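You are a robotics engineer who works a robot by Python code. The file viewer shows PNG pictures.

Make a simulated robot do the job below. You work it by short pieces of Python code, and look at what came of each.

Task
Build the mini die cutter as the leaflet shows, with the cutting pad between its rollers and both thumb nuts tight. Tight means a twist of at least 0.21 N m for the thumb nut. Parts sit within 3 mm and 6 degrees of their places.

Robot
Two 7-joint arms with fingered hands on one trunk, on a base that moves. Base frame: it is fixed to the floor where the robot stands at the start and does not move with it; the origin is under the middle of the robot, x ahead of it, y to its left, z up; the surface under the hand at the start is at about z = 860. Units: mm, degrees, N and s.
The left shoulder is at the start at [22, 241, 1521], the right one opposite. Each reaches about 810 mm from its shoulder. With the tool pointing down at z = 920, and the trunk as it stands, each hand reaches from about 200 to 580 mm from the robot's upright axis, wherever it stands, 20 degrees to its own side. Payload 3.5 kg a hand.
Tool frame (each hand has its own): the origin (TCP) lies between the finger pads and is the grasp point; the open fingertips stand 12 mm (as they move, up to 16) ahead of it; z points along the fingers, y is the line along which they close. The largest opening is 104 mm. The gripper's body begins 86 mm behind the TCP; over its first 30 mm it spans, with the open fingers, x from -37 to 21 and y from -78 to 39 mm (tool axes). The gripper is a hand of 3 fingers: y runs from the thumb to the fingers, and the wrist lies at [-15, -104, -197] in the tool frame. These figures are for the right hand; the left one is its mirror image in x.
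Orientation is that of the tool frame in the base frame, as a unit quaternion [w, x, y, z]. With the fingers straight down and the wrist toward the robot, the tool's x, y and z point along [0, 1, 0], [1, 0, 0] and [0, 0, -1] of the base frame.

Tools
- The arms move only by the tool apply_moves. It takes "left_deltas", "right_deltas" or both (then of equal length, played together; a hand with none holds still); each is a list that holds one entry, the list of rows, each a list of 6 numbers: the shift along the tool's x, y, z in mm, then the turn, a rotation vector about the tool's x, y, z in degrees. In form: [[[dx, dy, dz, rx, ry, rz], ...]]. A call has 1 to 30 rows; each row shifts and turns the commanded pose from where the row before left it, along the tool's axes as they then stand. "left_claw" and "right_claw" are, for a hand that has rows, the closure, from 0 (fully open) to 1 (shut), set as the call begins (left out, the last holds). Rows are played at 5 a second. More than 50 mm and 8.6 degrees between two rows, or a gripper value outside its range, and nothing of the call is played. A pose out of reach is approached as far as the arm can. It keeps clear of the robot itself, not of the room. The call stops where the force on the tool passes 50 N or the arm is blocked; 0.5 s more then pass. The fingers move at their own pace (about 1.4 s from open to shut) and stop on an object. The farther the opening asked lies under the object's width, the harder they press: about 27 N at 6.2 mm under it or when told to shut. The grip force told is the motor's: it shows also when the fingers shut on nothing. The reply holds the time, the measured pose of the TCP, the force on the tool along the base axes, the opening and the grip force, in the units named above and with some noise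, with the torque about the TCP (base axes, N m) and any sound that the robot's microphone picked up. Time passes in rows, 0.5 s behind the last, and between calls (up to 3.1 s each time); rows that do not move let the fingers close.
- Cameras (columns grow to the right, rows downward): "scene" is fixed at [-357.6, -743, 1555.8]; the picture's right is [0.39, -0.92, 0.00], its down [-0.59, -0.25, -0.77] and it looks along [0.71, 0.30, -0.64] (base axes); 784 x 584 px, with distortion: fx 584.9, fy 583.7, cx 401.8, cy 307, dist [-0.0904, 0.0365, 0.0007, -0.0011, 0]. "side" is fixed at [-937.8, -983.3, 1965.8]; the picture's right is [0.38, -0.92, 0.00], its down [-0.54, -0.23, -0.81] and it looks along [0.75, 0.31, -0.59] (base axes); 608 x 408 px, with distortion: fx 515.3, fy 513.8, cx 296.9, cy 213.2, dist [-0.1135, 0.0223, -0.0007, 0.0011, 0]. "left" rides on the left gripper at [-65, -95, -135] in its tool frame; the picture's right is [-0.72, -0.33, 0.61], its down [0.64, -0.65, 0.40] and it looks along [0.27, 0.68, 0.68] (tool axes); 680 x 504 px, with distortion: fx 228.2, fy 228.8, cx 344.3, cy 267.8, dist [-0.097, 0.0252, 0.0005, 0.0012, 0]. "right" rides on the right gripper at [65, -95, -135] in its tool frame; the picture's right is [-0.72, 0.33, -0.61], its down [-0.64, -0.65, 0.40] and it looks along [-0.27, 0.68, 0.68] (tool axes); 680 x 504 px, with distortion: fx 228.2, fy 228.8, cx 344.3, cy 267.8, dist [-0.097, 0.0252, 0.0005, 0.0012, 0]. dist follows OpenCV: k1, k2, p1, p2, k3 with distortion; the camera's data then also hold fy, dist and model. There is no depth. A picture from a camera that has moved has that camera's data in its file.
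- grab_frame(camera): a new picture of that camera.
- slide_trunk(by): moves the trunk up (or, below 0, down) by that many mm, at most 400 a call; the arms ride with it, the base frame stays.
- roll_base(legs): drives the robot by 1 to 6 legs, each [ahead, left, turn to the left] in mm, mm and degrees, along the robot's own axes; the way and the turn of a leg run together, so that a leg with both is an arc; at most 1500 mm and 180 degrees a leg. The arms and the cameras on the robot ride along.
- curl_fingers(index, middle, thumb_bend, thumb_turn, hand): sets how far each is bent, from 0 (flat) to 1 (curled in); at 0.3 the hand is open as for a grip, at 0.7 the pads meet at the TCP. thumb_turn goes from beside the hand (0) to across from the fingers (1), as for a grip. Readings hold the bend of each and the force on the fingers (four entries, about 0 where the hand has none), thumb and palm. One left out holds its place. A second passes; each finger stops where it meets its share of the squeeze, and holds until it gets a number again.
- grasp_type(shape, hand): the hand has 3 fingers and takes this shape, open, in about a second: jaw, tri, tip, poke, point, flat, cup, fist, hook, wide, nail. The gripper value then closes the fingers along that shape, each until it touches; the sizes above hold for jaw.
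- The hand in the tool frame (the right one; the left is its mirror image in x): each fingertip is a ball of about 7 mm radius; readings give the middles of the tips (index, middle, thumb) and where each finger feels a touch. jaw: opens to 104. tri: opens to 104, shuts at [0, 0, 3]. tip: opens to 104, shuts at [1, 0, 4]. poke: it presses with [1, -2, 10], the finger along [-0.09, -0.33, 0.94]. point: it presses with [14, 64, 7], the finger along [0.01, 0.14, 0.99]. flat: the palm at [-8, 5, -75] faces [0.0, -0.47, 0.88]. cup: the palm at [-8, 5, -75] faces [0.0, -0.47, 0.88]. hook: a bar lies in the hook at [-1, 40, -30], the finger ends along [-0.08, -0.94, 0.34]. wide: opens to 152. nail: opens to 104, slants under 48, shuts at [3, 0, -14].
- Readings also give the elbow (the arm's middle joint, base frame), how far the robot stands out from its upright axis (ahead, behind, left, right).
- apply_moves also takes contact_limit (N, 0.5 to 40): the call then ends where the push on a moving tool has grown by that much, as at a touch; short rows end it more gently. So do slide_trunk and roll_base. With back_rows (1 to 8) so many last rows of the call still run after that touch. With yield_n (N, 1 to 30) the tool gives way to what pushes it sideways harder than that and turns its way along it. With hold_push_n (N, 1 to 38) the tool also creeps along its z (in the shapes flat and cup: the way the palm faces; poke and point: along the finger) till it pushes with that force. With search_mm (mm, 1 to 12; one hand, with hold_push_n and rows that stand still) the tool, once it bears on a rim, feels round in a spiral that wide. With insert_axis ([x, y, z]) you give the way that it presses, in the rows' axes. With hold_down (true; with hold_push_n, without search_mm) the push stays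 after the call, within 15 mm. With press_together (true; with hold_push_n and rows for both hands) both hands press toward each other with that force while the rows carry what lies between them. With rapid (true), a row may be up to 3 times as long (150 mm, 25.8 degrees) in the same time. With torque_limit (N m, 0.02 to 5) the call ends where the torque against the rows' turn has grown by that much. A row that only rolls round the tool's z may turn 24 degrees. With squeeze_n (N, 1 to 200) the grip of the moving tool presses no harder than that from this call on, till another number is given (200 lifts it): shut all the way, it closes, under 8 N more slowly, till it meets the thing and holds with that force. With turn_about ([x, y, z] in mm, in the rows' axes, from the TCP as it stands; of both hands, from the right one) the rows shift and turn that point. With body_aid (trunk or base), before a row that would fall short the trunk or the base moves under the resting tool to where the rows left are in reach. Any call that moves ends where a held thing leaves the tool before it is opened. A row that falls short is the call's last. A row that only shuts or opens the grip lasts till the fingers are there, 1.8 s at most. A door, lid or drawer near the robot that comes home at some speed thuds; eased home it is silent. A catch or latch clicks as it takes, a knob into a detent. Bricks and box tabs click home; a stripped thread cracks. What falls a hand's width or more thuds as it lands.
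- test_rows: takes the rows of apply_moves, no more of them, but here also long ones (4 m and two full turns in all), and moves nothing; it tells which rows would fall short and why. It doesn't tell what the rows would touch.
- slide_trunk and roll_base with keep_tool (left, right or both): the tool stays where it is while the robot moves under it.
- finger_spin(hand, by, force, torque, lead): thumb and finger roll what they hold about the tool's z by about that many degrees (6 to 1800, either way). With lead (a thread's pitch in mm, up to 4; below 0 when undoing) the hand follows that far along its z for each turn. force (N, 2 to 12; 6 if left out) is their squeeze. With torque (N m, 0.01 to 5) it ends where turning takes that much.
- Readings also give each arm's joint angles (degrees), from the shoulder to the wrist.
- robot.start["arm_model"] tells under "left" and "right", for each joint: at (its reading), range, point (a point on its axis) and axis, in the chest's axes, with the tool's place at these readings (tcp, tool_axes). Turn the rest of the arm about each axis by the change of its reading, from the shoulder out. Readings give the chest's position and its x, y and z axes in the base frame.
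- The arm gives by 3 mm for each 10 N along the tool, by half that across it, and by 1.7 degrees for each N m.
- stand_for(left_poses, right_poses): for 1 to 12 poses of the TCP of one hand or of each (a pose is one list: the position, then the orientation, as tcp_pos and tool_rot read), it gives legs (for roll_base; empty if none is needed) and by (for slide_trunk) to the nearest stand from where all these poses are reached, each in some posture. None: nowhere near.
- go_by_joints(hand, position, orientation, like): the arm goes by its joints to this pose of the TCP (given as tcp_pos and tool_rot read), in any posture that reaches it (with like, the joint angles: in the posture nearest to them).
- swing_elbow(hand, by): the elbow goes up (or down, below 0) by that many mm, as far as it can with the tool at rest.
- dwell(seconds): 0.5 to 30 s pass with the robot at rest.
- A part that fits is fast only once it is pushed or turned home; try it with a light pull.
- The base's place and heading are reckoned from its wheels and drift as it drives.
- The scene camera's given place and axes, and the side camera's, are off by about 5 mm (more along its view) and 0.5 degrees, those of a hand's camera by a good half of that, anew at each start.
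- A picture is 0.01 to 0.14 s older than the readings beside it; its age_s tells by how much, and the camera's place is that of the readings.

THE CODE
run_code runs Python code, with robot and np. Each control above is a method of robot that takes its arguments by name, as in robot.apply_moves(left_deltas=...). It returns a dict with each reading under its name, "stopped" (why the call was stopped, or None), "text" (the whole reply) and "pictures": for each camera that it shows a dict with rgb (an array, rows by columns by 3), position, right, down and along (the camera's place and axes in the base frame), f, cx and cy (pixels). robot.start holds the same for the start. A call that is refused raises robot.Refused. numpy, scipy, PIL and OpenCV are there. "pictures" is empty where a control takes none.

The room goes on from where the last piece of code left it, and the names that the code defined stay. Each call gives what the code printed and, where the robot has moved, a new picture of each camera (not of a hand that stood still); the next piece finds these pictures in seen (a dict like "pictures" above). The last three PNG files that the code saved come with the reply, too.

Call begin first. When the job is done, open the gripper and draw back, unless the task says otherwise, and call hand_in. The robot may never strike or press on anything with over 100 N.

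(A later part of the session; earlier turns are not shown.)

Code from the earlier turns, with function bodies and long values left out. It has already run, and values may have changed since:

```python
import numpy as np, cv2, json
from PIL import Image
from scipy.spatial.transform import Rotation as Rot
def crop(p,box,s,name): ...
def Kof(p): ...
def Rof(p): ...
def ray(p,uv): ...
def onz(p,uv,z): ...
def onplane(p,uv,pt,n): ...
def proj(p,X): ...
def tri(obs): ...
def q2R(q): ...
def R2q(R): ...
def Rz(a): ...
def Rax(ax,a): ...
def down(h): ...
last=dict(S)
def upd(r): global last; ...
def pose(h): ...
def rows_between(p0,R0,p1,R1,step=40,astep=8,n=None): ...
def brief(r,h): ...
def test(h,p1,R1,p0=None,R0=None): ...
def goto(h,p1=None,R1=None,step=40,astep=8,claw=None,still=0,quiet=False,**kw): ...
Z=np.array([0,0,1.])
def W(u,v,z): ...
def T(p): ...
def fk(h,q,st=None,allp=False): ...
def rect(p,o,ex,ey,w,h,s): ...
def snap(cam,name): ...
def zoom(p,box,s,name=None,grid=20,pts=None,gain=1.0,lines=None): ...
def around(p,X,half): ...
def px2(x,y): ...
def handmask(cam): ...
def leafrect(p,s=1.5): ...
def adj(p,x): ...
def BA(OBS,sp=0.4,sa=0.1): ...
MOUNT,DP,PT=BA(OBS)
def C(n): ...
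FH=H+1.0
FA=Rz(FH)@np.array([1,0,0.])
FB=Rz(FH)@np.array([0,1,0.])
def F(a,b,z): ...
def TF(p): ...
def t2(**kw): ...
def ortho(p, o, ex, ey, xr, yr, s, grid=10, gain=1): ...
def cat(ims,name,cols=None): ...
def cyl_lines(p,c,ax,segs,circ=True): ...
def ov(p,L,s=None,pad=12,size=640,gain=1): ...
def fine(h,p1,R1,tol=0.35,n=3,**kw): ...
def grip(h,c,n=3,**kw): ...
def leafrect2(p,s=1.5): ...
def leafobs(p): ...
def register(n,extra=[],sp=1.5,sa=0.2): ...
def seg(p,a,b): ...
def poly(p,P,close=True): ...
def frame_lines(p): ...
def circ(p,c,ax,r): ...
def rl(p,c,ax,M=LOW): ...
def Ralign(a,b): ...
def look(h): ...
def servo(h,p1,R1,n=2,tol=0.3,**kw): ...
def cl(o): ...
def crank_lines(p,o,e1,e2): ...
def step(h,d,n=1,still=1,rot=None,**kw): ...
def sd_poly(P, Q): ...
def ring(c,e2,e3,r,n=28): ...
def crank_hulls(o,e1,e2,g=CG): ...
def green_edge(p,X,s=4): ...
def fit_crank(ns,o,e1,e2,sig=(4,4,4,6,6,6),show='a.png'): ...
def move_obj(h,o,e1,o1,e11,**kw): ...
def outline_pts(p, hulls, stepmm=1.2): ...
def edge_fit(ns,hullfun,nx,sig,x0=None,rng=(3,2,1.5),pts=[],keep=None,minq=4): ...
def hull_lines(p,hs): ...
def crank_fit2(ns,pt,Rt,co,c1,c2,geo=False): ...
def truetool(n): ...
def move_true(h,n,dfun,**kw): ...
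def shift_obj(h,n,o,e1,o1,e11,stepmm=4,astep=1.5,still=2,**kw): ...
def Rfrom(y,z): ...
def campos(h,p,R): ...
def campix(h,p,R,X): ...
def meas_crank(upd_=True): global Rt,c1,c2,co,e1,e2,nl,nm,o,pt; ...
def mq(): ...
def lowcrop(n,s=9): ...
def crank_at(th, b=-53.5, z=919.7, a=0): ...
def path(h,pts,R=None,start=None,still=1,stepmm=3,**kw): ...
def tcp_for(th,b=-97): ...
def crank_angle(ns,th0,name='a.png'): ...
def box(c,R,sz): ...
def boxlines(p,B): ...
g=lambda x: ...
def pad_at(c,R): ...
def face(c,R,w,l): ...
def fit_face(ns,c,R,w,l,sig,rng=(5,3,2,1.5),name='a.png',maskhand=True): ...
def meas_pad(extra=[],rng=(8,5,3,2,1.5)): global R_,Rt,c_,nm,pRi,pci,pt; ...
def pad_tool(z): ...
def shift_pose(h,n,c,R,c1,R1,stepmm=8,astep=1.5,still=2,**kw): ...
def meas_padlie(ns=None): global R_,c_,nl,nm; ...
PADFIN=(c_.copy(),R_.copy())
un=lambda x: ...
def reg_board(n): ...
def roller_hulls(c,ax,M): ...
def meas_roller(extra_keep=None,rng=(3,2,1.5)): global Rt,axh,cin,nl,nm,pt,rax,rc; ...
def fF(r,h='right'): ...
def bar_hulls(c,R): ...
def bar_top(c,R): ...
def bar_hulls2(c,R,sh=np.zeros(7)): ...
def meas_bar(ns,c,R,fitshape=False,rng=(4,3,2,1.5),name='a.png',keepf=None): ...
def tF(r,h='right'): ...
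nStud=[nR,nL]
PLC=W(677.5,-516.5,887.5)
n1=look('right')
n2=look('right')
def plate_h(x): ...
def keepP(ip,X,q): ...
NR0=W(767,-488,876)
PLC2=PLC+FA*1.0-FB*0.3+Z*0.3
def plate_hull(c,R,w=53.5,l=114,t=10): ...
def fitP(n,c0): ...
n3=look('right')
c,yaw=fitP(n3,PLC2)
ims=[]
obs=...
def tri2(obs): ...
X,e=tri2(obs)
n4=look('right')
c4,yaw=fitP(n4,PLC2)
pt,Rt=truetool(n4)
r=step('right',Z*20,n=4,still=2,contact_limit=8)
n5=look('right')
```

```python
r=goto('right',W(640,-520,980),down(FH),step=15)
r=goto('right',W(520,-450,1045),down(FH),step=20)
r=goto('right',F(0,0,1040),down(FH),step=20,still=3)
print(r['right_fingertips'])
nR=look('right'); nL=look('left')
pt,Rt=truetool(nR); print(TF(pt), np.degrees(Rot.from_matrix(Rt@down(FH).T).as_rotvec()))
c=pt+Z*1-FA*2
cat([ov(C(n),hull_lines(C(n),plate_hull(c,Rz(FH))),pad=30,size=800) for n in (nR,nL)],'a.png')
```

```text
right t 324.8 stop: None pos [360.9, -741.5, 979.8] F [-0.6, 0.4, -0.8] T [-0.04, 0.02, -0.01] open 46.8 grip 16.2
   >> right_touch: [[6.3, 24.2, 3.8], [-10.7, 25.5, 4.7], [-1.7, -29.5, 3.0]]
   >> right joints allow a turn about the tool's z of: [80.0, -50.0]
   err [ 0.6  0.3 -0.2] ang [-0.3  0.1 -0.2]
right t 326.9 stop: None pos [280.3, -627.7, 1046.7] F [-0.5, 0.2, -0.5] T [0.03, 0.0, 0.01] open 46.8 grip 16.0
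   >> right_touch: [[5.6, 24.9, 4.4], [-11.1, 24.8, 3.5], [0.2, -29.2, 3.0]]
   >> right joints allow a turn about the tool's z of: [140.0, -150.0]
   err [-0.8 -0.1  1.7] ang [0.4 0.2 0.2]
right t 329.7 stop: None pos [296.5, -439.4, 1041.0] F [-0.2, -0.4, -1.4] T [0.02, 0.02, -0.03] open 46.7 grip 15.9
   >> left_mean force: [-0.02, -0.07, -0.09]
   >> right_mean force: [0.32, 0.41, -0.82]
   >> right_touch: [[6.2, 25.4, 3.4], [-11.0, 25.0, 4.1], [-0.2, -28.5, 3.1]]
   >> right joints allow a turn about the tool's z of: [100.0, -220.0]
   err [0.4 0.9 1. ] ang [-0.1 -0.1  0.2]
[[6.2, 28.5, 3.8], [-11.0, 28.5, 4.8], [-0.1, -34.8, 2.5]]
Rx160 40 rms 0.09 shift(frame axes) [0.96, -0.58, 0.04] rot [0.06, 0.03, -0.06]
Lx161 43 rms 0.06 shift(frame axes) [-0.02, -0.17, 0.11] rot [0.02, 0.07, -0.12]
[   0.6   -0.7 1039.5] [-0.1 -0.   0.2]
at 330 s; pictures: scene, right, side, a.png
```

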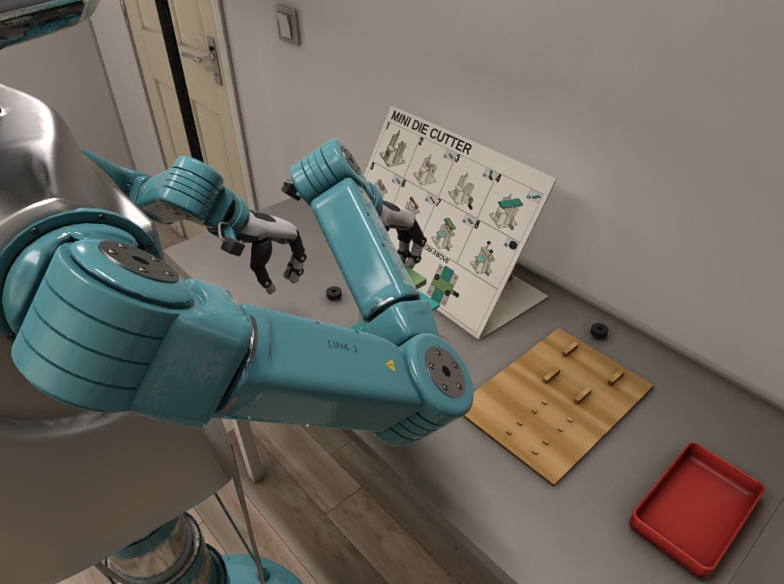

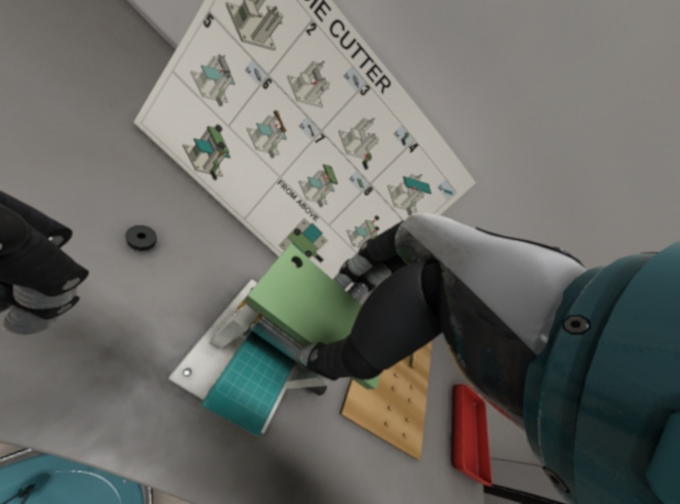

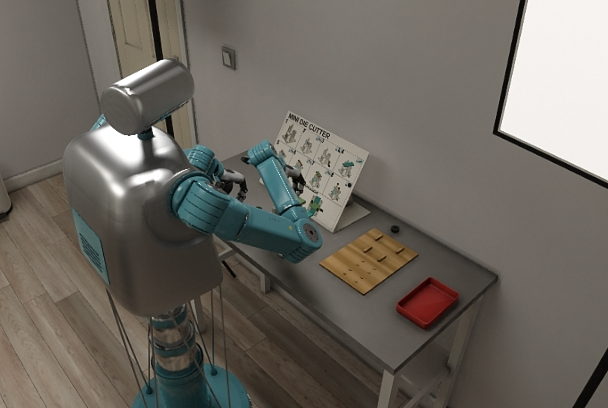

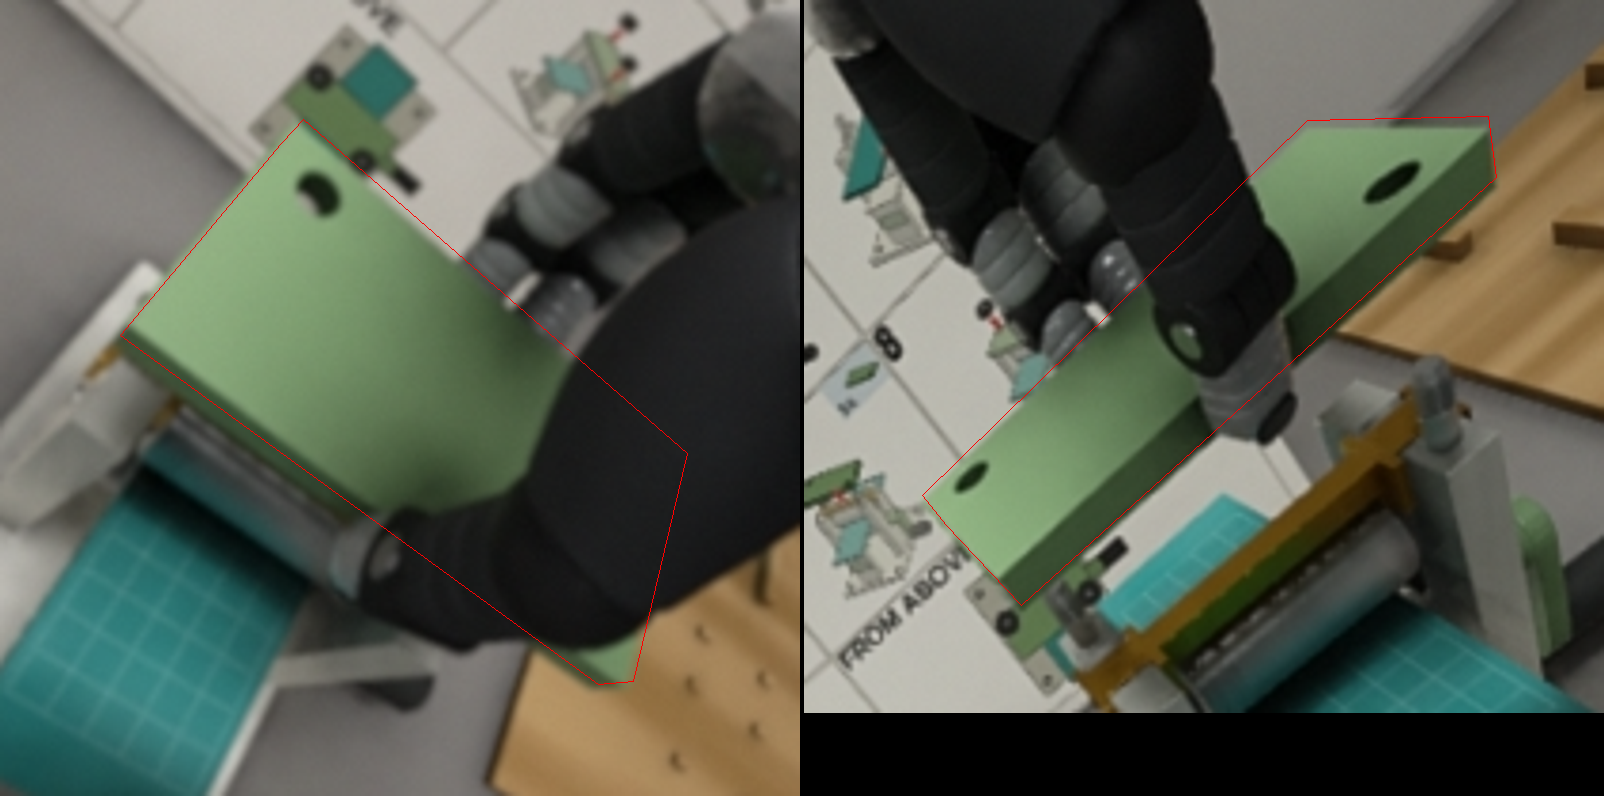

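```python
PD=np.array([53.5,114,10.])
def meas_plate(ns,c,R,shape=False,rng=(4,3,2,1.5),name='a.png',extra=None):
    global PD
    un=lambda x:(c+R@x[:3],R@Rot.from_rotvec(np.radians(x[3:6])).as_matrix())
    def keep(ip,X,q):
        L=(X-c)@R
        if ns[ip][0]=='R': k=(L[:,1]>12)|((L[:,1]<-46)&(L[:,0]<-20))
        else: k=(L[:,1]>np.where(L[:,0]>0,22,14))|(L[:,1]<np.where(L[:,0]>0,-48,-14))
        return k if extra is None else k&extra(ip,X,L)
    if shape:
        x=edge_fit(ns,lambda x:plate_hull(*un(x),*(PD+x[6:])),9,[3,3,3,5,5,5,2,2,2],rng=rng,keep=keep); PD=PD+x[6:]
    else: x=edge_fit(ns,lambda x:plate_hull(*un(x),*PD),6,[3,3,3,5,5,5],rng=rng,keep=keep)
    c1,R1=un(x)
    print('plate centre',TF(c1),'rot(frame a,b,z)',np.degrees(Rot.from_matrix(R1@Rz(FH).T).as_rotvec())@np.c_[FA,FB,Z],'dims',PD)
    if name: cat([ov(C(n),hull_lines(C(n),plate_hull(c1,R1,*PD)),pad=20,size=800) for n in ns],name)
    return c1,R1
c1,R1=meas_plate([nR,nL],c,Rz(FH),True)
def ringp(c,R,r,n=24): return np.array([c+R@np.array([r*np.cos(t),r*np.sin(t),0]) for t in np.linspace(0,2*np.pi,n,endpoint=False)])
HL={}
for nm_,h0,nn in [('BL',(17,45.2),[nR]),('BL',(17,45.2),[nL]),('FR',(-17,-45.2),[nL])]:
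    x=edge_fit(nn,lambda x:[ringp(c1+R1@np.array([h0[0]+x[0],h0[1]+x[1],0]),R1,4.5+x[2])],3,[3,3,2],rng=(3,2,1.5,1))
    print(nm_,nn,h0[0]+x[0],h0[1]+x[1],4.5+x[2])
ims=[]
for sg in (1,-1):
    for n in nStud+[nL,'Rx149','Lx150']:
        p=C(n); h=np.vstack([ringp(F(17*sg,45.2*sg,z),np.eye(3),3.8) for z in (979.5,1001)])
        ims.append(ov(p,hull_lines(p,[h]),pad=7,size=310,gain=1.2))
cat(ims,'b.png',5)
```

```text
edge fit [-2.06, 1.12, -0.11, 0.32, 0.11, 0.59, 0.75, -1.02, 0.03] n [143, 180] med 0.25
plate centre [  -3.4    0.4 1040.4] rot(frame a,b,z) [0.3 0.1 0.6] dims [ 54.3 113.   10. ]
edge fit [0.32, -0.58, -0.04] n [20] med 0.02
BL ['Rx160'] 17.319685082430816 44.615063614687344 4.463780139042035
edge fit [-0.66, -0.25, 0.07] n [24] med 0.01
BL ['Lx161'] 16.335091132604358 44.95428731395152 4.566993269601333
edge fit [-1.04, 1.02, 0.22] n [24] med 0.04
FR ['Lx161'] -18.039851153718644 -44.18141448918766 4.722566227145276
at 330 s; pictures: a.png, b.png
```

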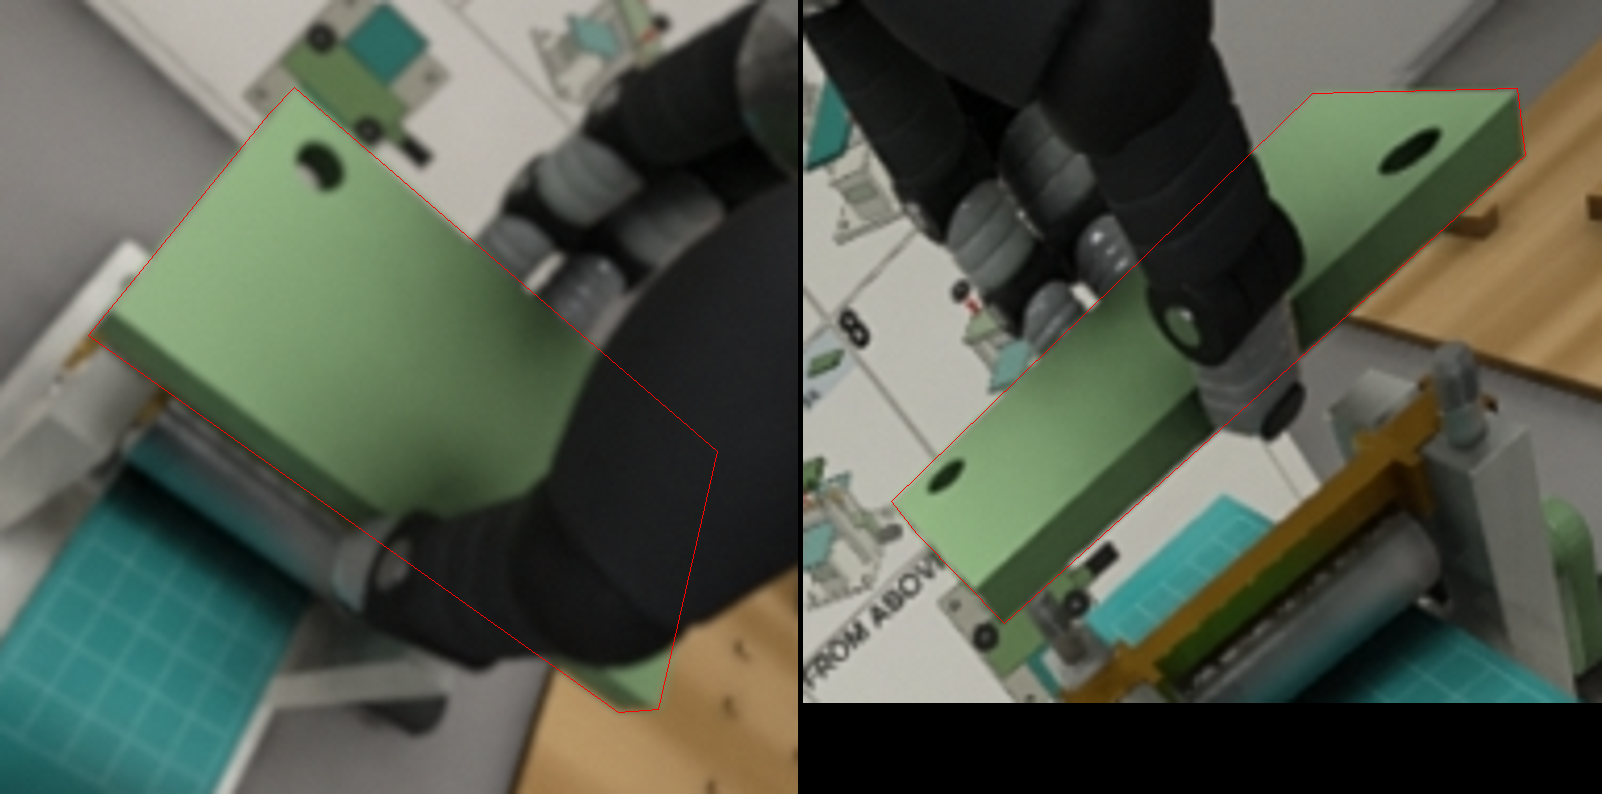

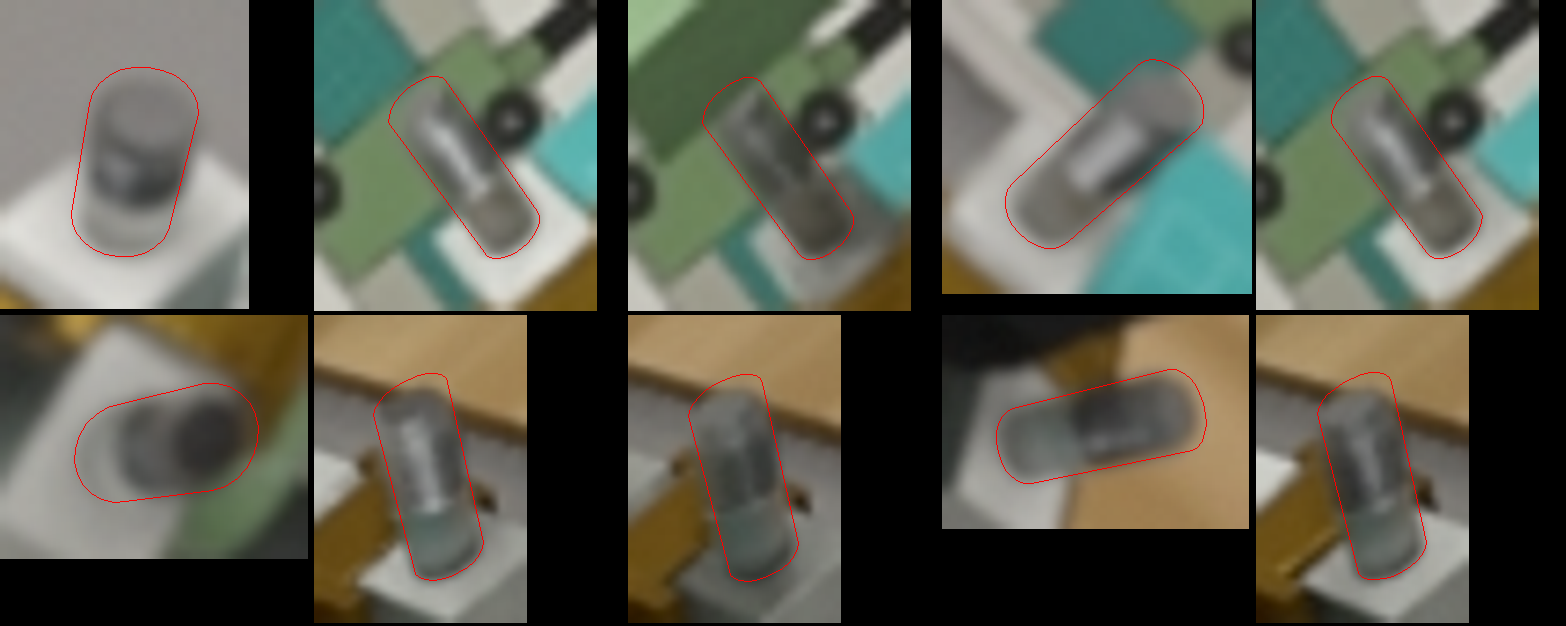

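```python
r=shift_pose('right',nR,c1,R1,F(0.2,0,1014),Rz(FH),stepmm=5,contact_limit=3)
nR=look('right'); nL=look('left')
c1,R1=meas_plate([nR,nL],F(0,0,1014),Rz(FH),rng=(3,2,1.5,1))
```

```text
right t 331.4 stop: None pos [300.2, -443.2, 1012.5] F [-0.1, -0.2, -1.9] T [0.0, 0.03, 0.01] open 46.7 grip 16.1
   >> left_mean force: [0.02, -0.09, 0.27]
   >> right_mean force: [0.16, 0.1, -0.69]
   >> right_touch: [[5.9, 24.7, 4.2], [-11.1, 24.7, 3.8], [0.1, -29.0, 2.9]]
   >> right joints allow a turn about the tool's z of: [20.0, -220.0]
Rx162 38 rms 0.1 shift(frame axes) [0.14, -0.91, -0.13] rot [0.03, -0.03, -0.04]
Lx163 44 rms 0.06 shift(frame axes) [-0.15, -0.17, 0.2] rot [0.01, 0.08, -0.11]
edge fit [1.2, -0.94, -0.99, -0.67, -0.07, -0.7] n [131, 133] med 0.24
plate centre [   1.2   -0.9 1013. ] rot(frame a,b,z) [-0.7 -0.1 -0.7] dims [ 54.3 113.   10. ]
at 331 s; pictures: scene, right, side, a.png
```

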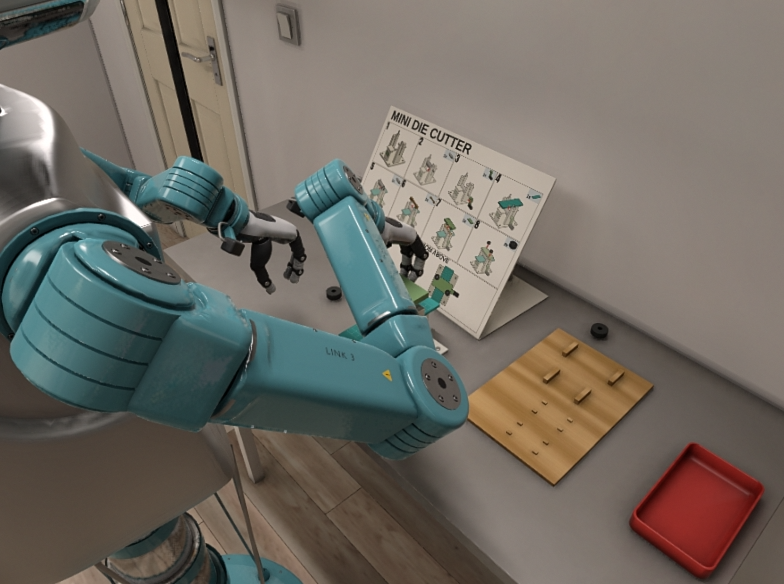

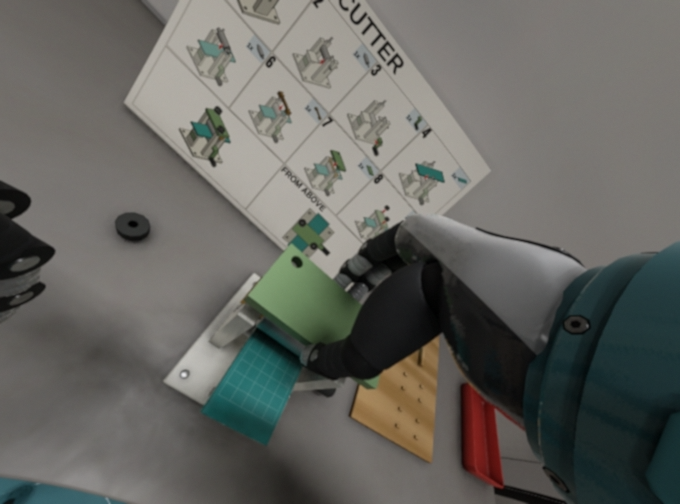

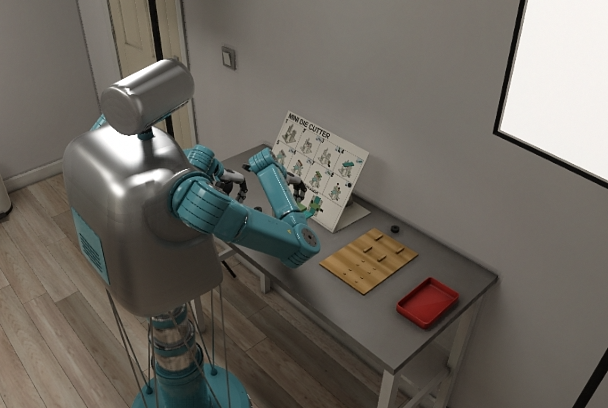

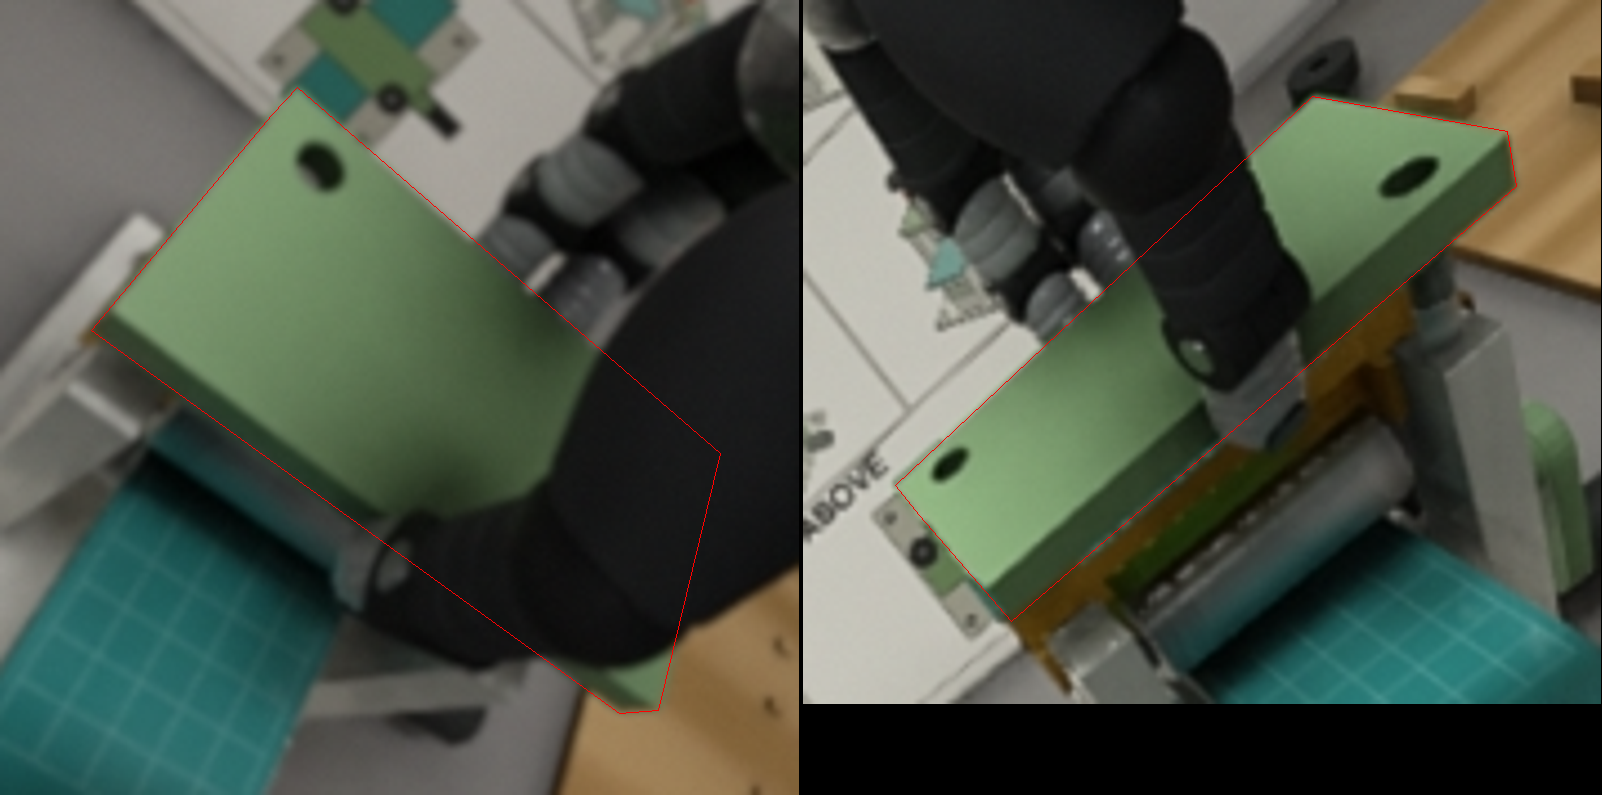

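```python
r=shift_pose('right',nR,c1,R1,F(0.2,-0.1,1011.5),Rz(FH-0.1),stepmm=1,contact_limit=3,still=3); print(fF(r))
nR=look('right'); nL=look('left')
c1,R1=meas_plate([nR,nL],F(0,0,1011.5),Rz(FH),rng=(3,2,1.5,1))
print('holes',TF(c1+R1@np.array([17,45.2,-10])),TF(c1+R1@np.array([-17,-45.2,-10])))
```

```text
right t 332.8 stop: None pos [298.4, -441.8, 1012.1] F [0.1, -0.5, -0.9] T [-0.01, -0.03, 0.0] open 46.6 grip 15.7
   >> left_mean force: [-0.46, -0.15, 0.1]
   >> right_mean force: [0.08, 0.05, -0.81]
   >> right_touch: [[5.7, 25.2, 4.2], [-11.4, 25.5, 3.6], [-0.9, -28.9, 2.8]]
   >> right joints allow a turn about the tool's z of: [20.0, -220.0]
[ 0.1  0.1 -0.8]
Rx164 39 rms 0.1 shift(frame axes) [-0.21, -0.3, -0.38] rot [0.02, -0.11, -0.08]
Lx165 45 rms 0.06 shift(frame axes) [-0.23, -0.09, 0.22] rot [0.01, 0.08, -0.1]
edge fit [0.37, -0.29, 0.34, -0.39, -0.02, 0.24] n [128, 164] med 0.21
plate centre [   0.4   -0.3 1011.8] rot(frame a,b,z) [-0.4 -0.   0.2] dims [ 54.3 113.   10. ]
holes [  17.2   44.9 1001.5] [ -16.4  -45.6 1002.1]
at 333 s; pictures: scene, side, a.png
```

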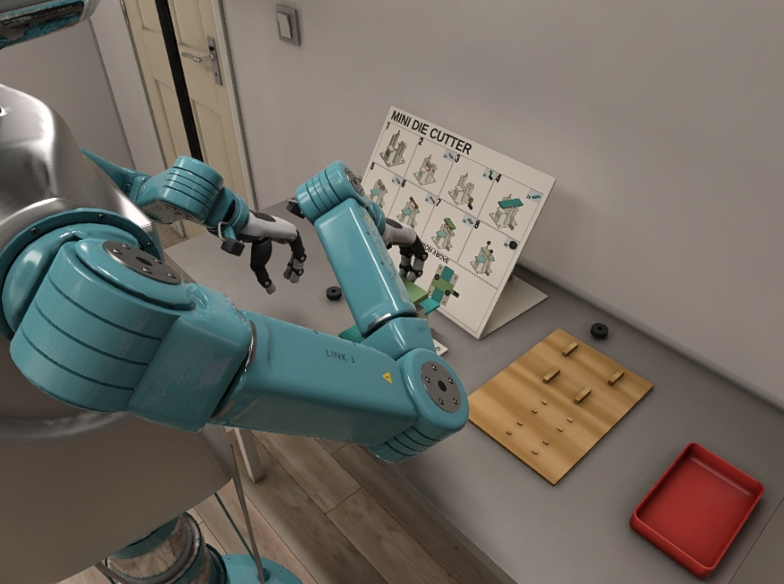

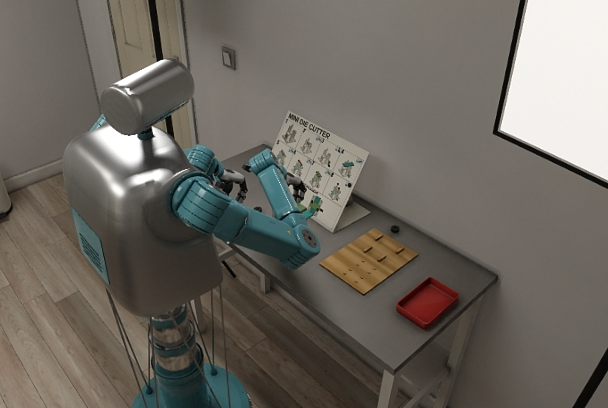

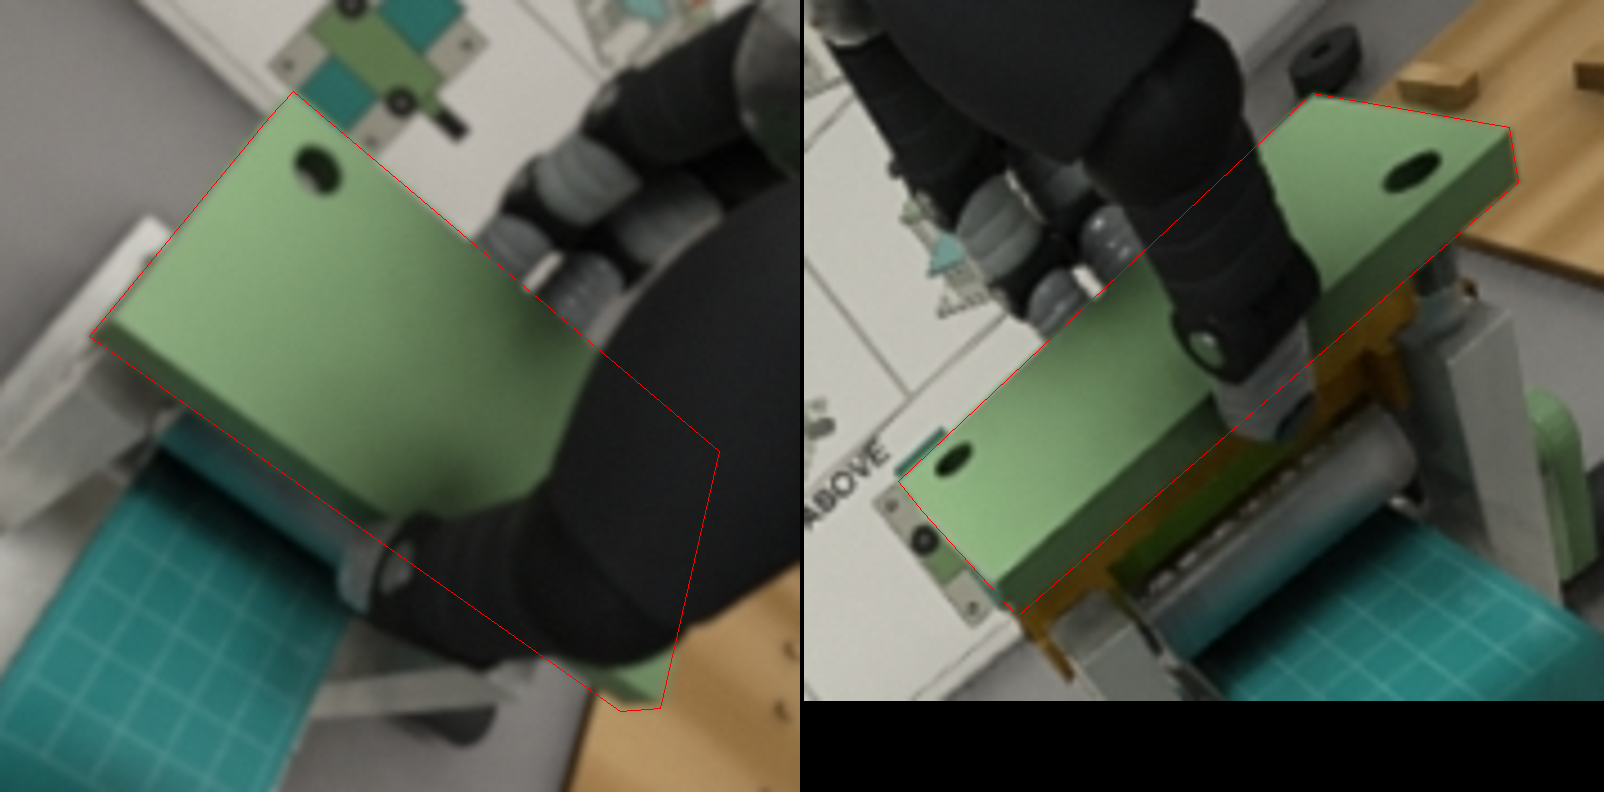

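```python
for k in range(4):
    r=step('right',-Z*2+(-FA*0.2+FB*0.2 if k==0 else 0),n=2,still=3,contact_limit=3); f=fF(r); print(TF(pose('right')[0]),f,r['stopped'],r['right_ft_torque'])
    if r['stopped'] or f[2]>0.5: break
nR=look('right'); nL=look('left'); pt,Rt=truetool(nR)
c1,R1=meas_plate([nR,nL],F(0,0,pt[2]+0.8),Rz(FH),rng=(3,2,1.5,1))
print('holes',TF(c1+R1@np.array([17,45.2,-10])),TF(c1+R1@np.array([-17,-45.2,-10])))
```

```text
[   2.2   -0.4 1008.3] [ 0.1 -0.2 -0.8] None [0.01, -0.04, 0.01]
[   1.8   -0.1 1008.5] [ 0.   0.2 -0.7] None [0.01, -0.01, -0.01]
[   2.7    0.5 1006.3] [-0.2  0.  -1. ] None [0.02, -0.04, 0.0]
[   2.8    0.8 1003.4] [ 0.1 -0.2 -0.8] None [0.01, -0.03, -0.01]
Rx166 38 rms 0.1 shift(frame axes) [-0.1, -0.76, -0.04] rot [-0.01, -0.01, -0.08]
Lx167 47 rms 0.06 shift(frame axes) [-0.28, -0.05, 0.28] rot [0.02, 0.09, -0.11]
edge fit [0.04, 1.18, -0.1, -1.13, -0.92, -0.14] n [137, 161] med 0.26
plate centre [   0.     1.2 1004.4] rot(frame a,b,z) [-1.1 -0.9 -0.1] dims [ 54.3 113.   10. ]
holes [ 17.3  46.1 993.8] [-16.9 -44.2 995. ]
at 338 s; pictures: scene, right, side, a.png
```

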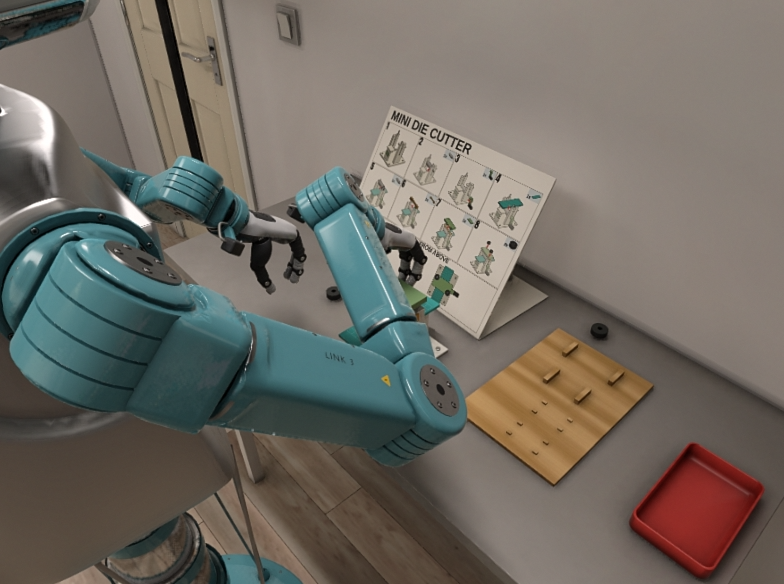

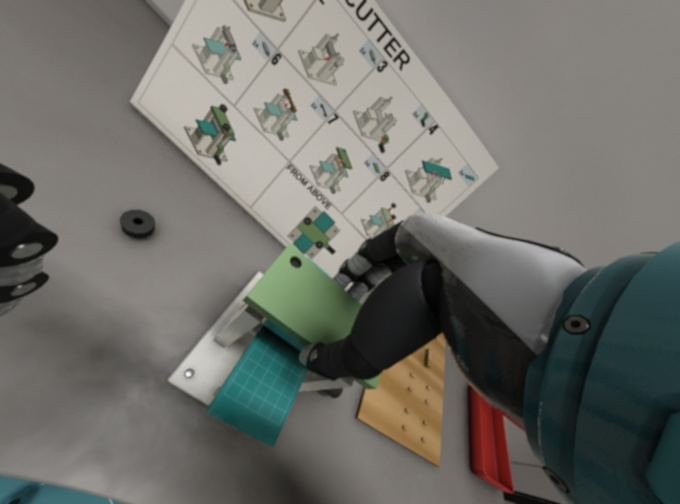

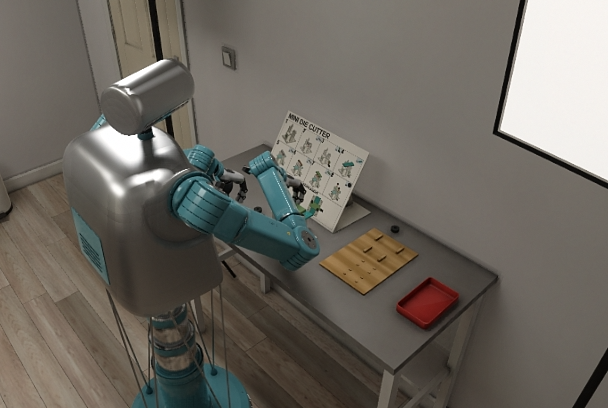

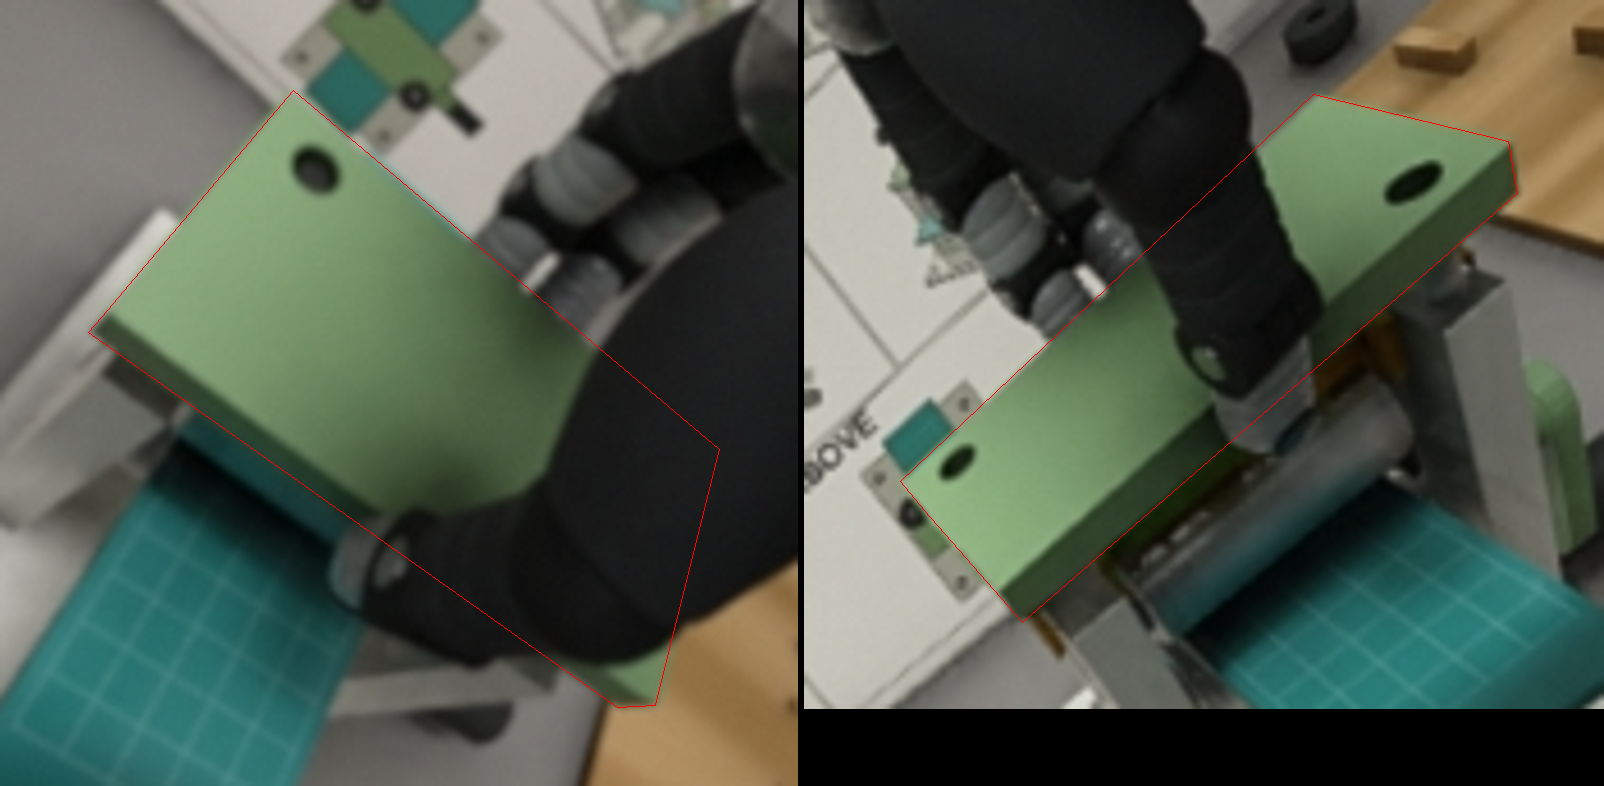

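```python
for k in range(9):
    r=step('right',-Z*2+(-FB*0.8 if k==0 else 0),n=2,still=3,contact_limit=3); f=fF(r); print(TF(pose('right')[0]),f,r['stopped'],r['right_ft_torque'])
    if r['stopped'] or f[2]>0.8: break
nR=look('right'); nL=look('left'); pt,Rt=truetool(nR)
c1,R1=meas_plate([nR,nL],F(0,0,pt[2]+0.8),Rz(FH),rng=(3,2,1.5,1))
print('holes',TF(c1+R1@np.array([17,45.2,-10])),TF(c1+R1@np.array([-17,-45.2,-10])))
```

```text
[   2.9   -0.6 1001.1] [-0.2  0.4 -0.8] None [0.01, -0.01, -0.01]
[  3.1  -1.  999.8] [ 0.2  0.1 -1.1] None [-0.02, -0.01, -0.02]
[  1.6  -0.8 997.5] [ 0.2  0.5 -0.5] None [-0.03, 0.0, -0.02]
[  3.1   0.3 995.7] [-0.1 -0.1  0.3] None [-0.02, 0.03, 0.04]
[  2.6   0.3 994.2] [ 0.1 -0.5 -1.1] None [-0.01, -0.01, -0.01]
[  2.8  -0.2 990.5] [ 0.3 -0.1 -0.7] None [0.01, -0.01, 0.0]
[  3.1  -0.8 989.7] [ 0.1  0.2 -0.2] None [0.0, 0.02, 0.0]
[  3.2  -0.8 989.4] [-0.4  0.5  3.1] stopped in row 4 (right hand): the force on the tool changed by as much as was asked; the commanded pose now lies on the row's line, as far along as the tool got [0.01, 0.03, -0.03]
Rx168 38 rms 0.1 shift(frame axes) [-0.97, -0.68, -0.19] rot [0.02, -0.12, -0.05]
Lx169 41 rms 0.61 shift(frame axes) [0.03, -0.06, 0.05] rot [0.02, 0.07, -0.11]
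edge fit [-0.22, 0.39, 0.12, -0.25, 0.08, 0.12] n [133, 157] med 0.23
plate centre [ -0.2   0.4 989.8] rot(frame a,b,z) [-0.2  0.1  0.1] dims [ 54.3 113.   10. ]
holes [ 16.7  45.6 979.6] [-17.1 -44.9 980.1]
at 347 s; pictures: scene, right, side, a.png
```

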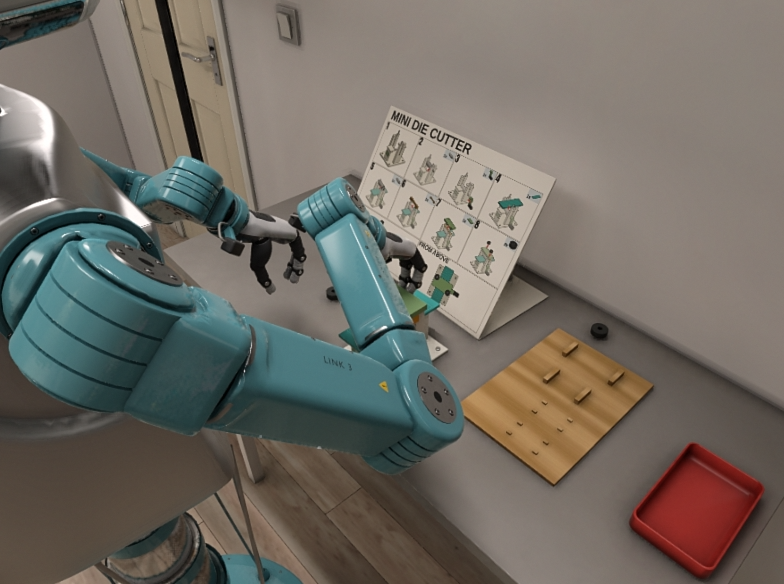

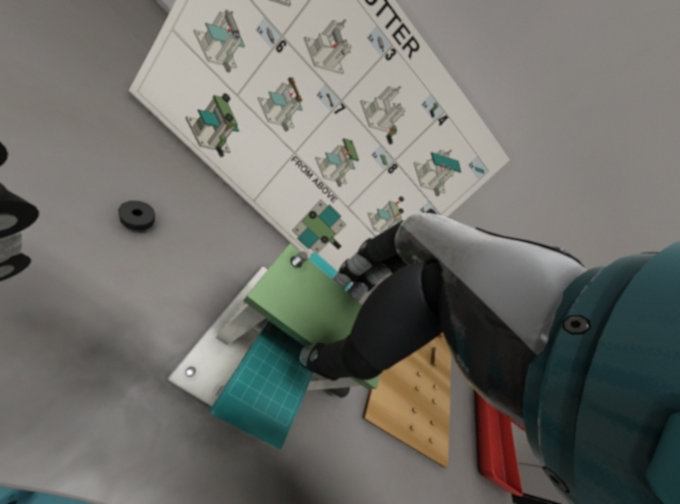

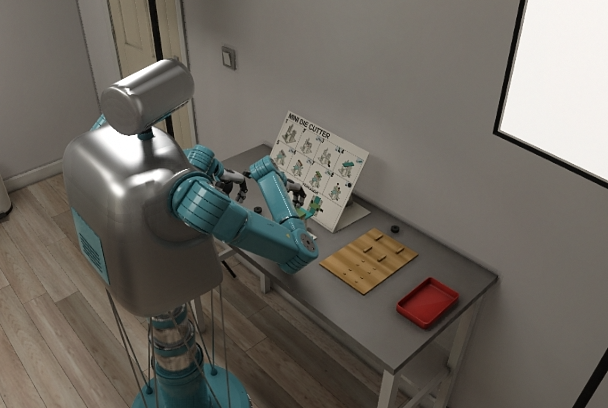

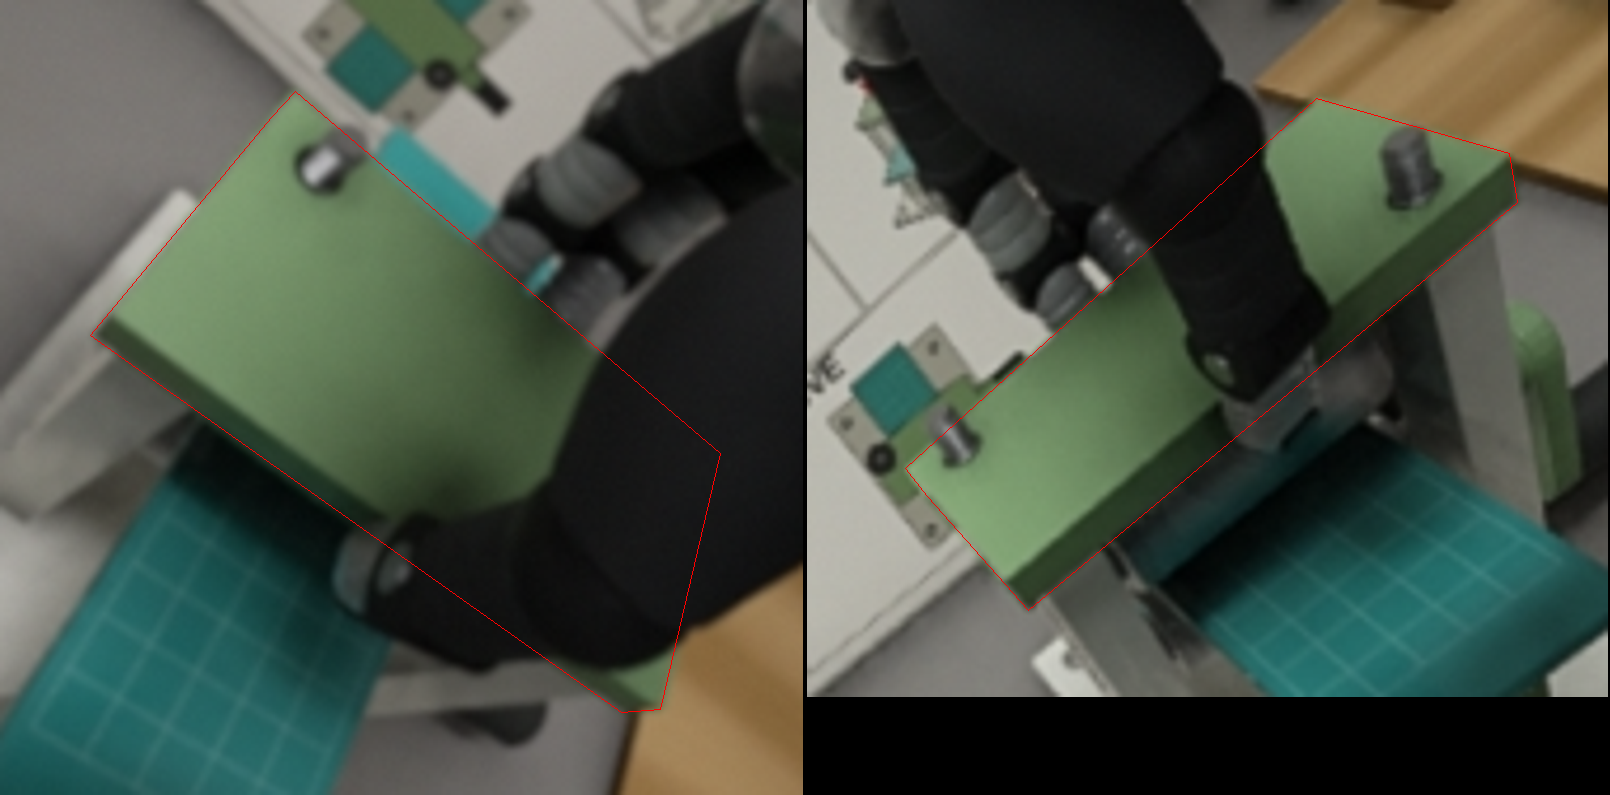

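```python
r=step('right',Z*0.7,n=1,still=1)
r=grip('right',1.0,n=3,squeeze_n=4)
r=grip('right',cl(72),n=5)
r=step('right',Z*15,n=3,still=0,contact_limit=4); brief(r,'right')
r=step('right',Z*35,n=3,still=0); 
r=goto('right',F(40,-62,1040),down(FH),step=20,still=3)
nR=look('right'); nL=look('left')
c_,R_=PADFIN; meas_padlie()
# leaflet: finished picture, step 8 and its inset
p=C(nR); q=C(nL)
cat([zoom(p,(295,180,395,260),8,grid=0),zoom(p,(105,80,185,165),8,grid=0)],'b.png')
Image.fromarray(q['rgb']).save('c.png')
```

```text
right t 348.7 stop: None pos [298.8, -442.5, 989.5] F [-0.2, 0.5, 0.7] T [0.0, 0.01, 0.02] open 48.0 grip 3.9
   >> left_mean force: [0.01, -0.11, -0.03]
   >> right_mean force: [0.26, -0.24, 0.5]
   >> right_touch: [[5.8, 24.6, 4.2], [-11.2, 24.2, 4.0], [1.9, -30.0, 3.7]]
   >> right joints allow a turn about the tool's z of: [30.0, -220.0]
   tips [[6.2, 28.5, 3.8], [-10.6, 30.6, 4.2], [0.5, -34.8, 2.9]] ff [4.3, 2.1, 0.0, 0.0, 6.4, 0.0]
right t 350.9 stop: None pos [298.7, -442.4, 989.4] F [0.1, -0.1, 0.2] T [0.01, 0.01, -0.01] open 72.5 grip 0.0
   >> left_mean force: [0.02, -0.15, 0.13]
   >> right_mean force: [0.15, 0.32, 0.2]
   >> right joints allow a turn about the tool's z of: [30.0, -220.0]
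   tips [[6.2, 42.9, 4.2], [-10.9, 43.2, 4.5], [0.1, -44.8, 3.0]] ff [0.0, 0.0, 0.1, 0.0, 0.1, 0.0]
right t 351.9 stop: None pos [297.9, -441.3, 1005.6] F [0.0, 0.1, -0.4] T [0.02, 0.0, 0.01] open 72.5 grip 0.0
   >> right joints allow a turn about the tool's z of: [20.0, -220.0]
right t 354.4 stop: None pos [306.1, -513.3, 1038.1] F [0.1, -0.7, 0.7] T [0.0, -0.02, 0.0] open 72.5 grip 0.1
   >> left_mean force: [0.04, 0.09, -0.05]
   >> right_mean force: [-0.29, -0.12, -0.22]
   >> right joints allow a turn about the tool's z of: [30.0, -170.0]
   err [-1.3 -0.1 -1.9] ang [0.3 0.3 0.3]
Rx170 45 rms 0.1 shift(frame axes) [0.9, -0.39, -0.85] rot [0.14, -0.08, 0.0]
Lx171 58 rms 0.11 shift(frame axes) [-0.26, 0.14, 0.32] rot [0.03, 0.11, -0.08]
pad R/L/both [([1.49, 0.34], 0.63), ([0.6, 0.75], 0.75), ([1.3, 0.37], 0.64)] tool [  40.7  -63.4 1038.5]
at 354 s; pictures: scene, right, side, a.png, b.png, c.png
```

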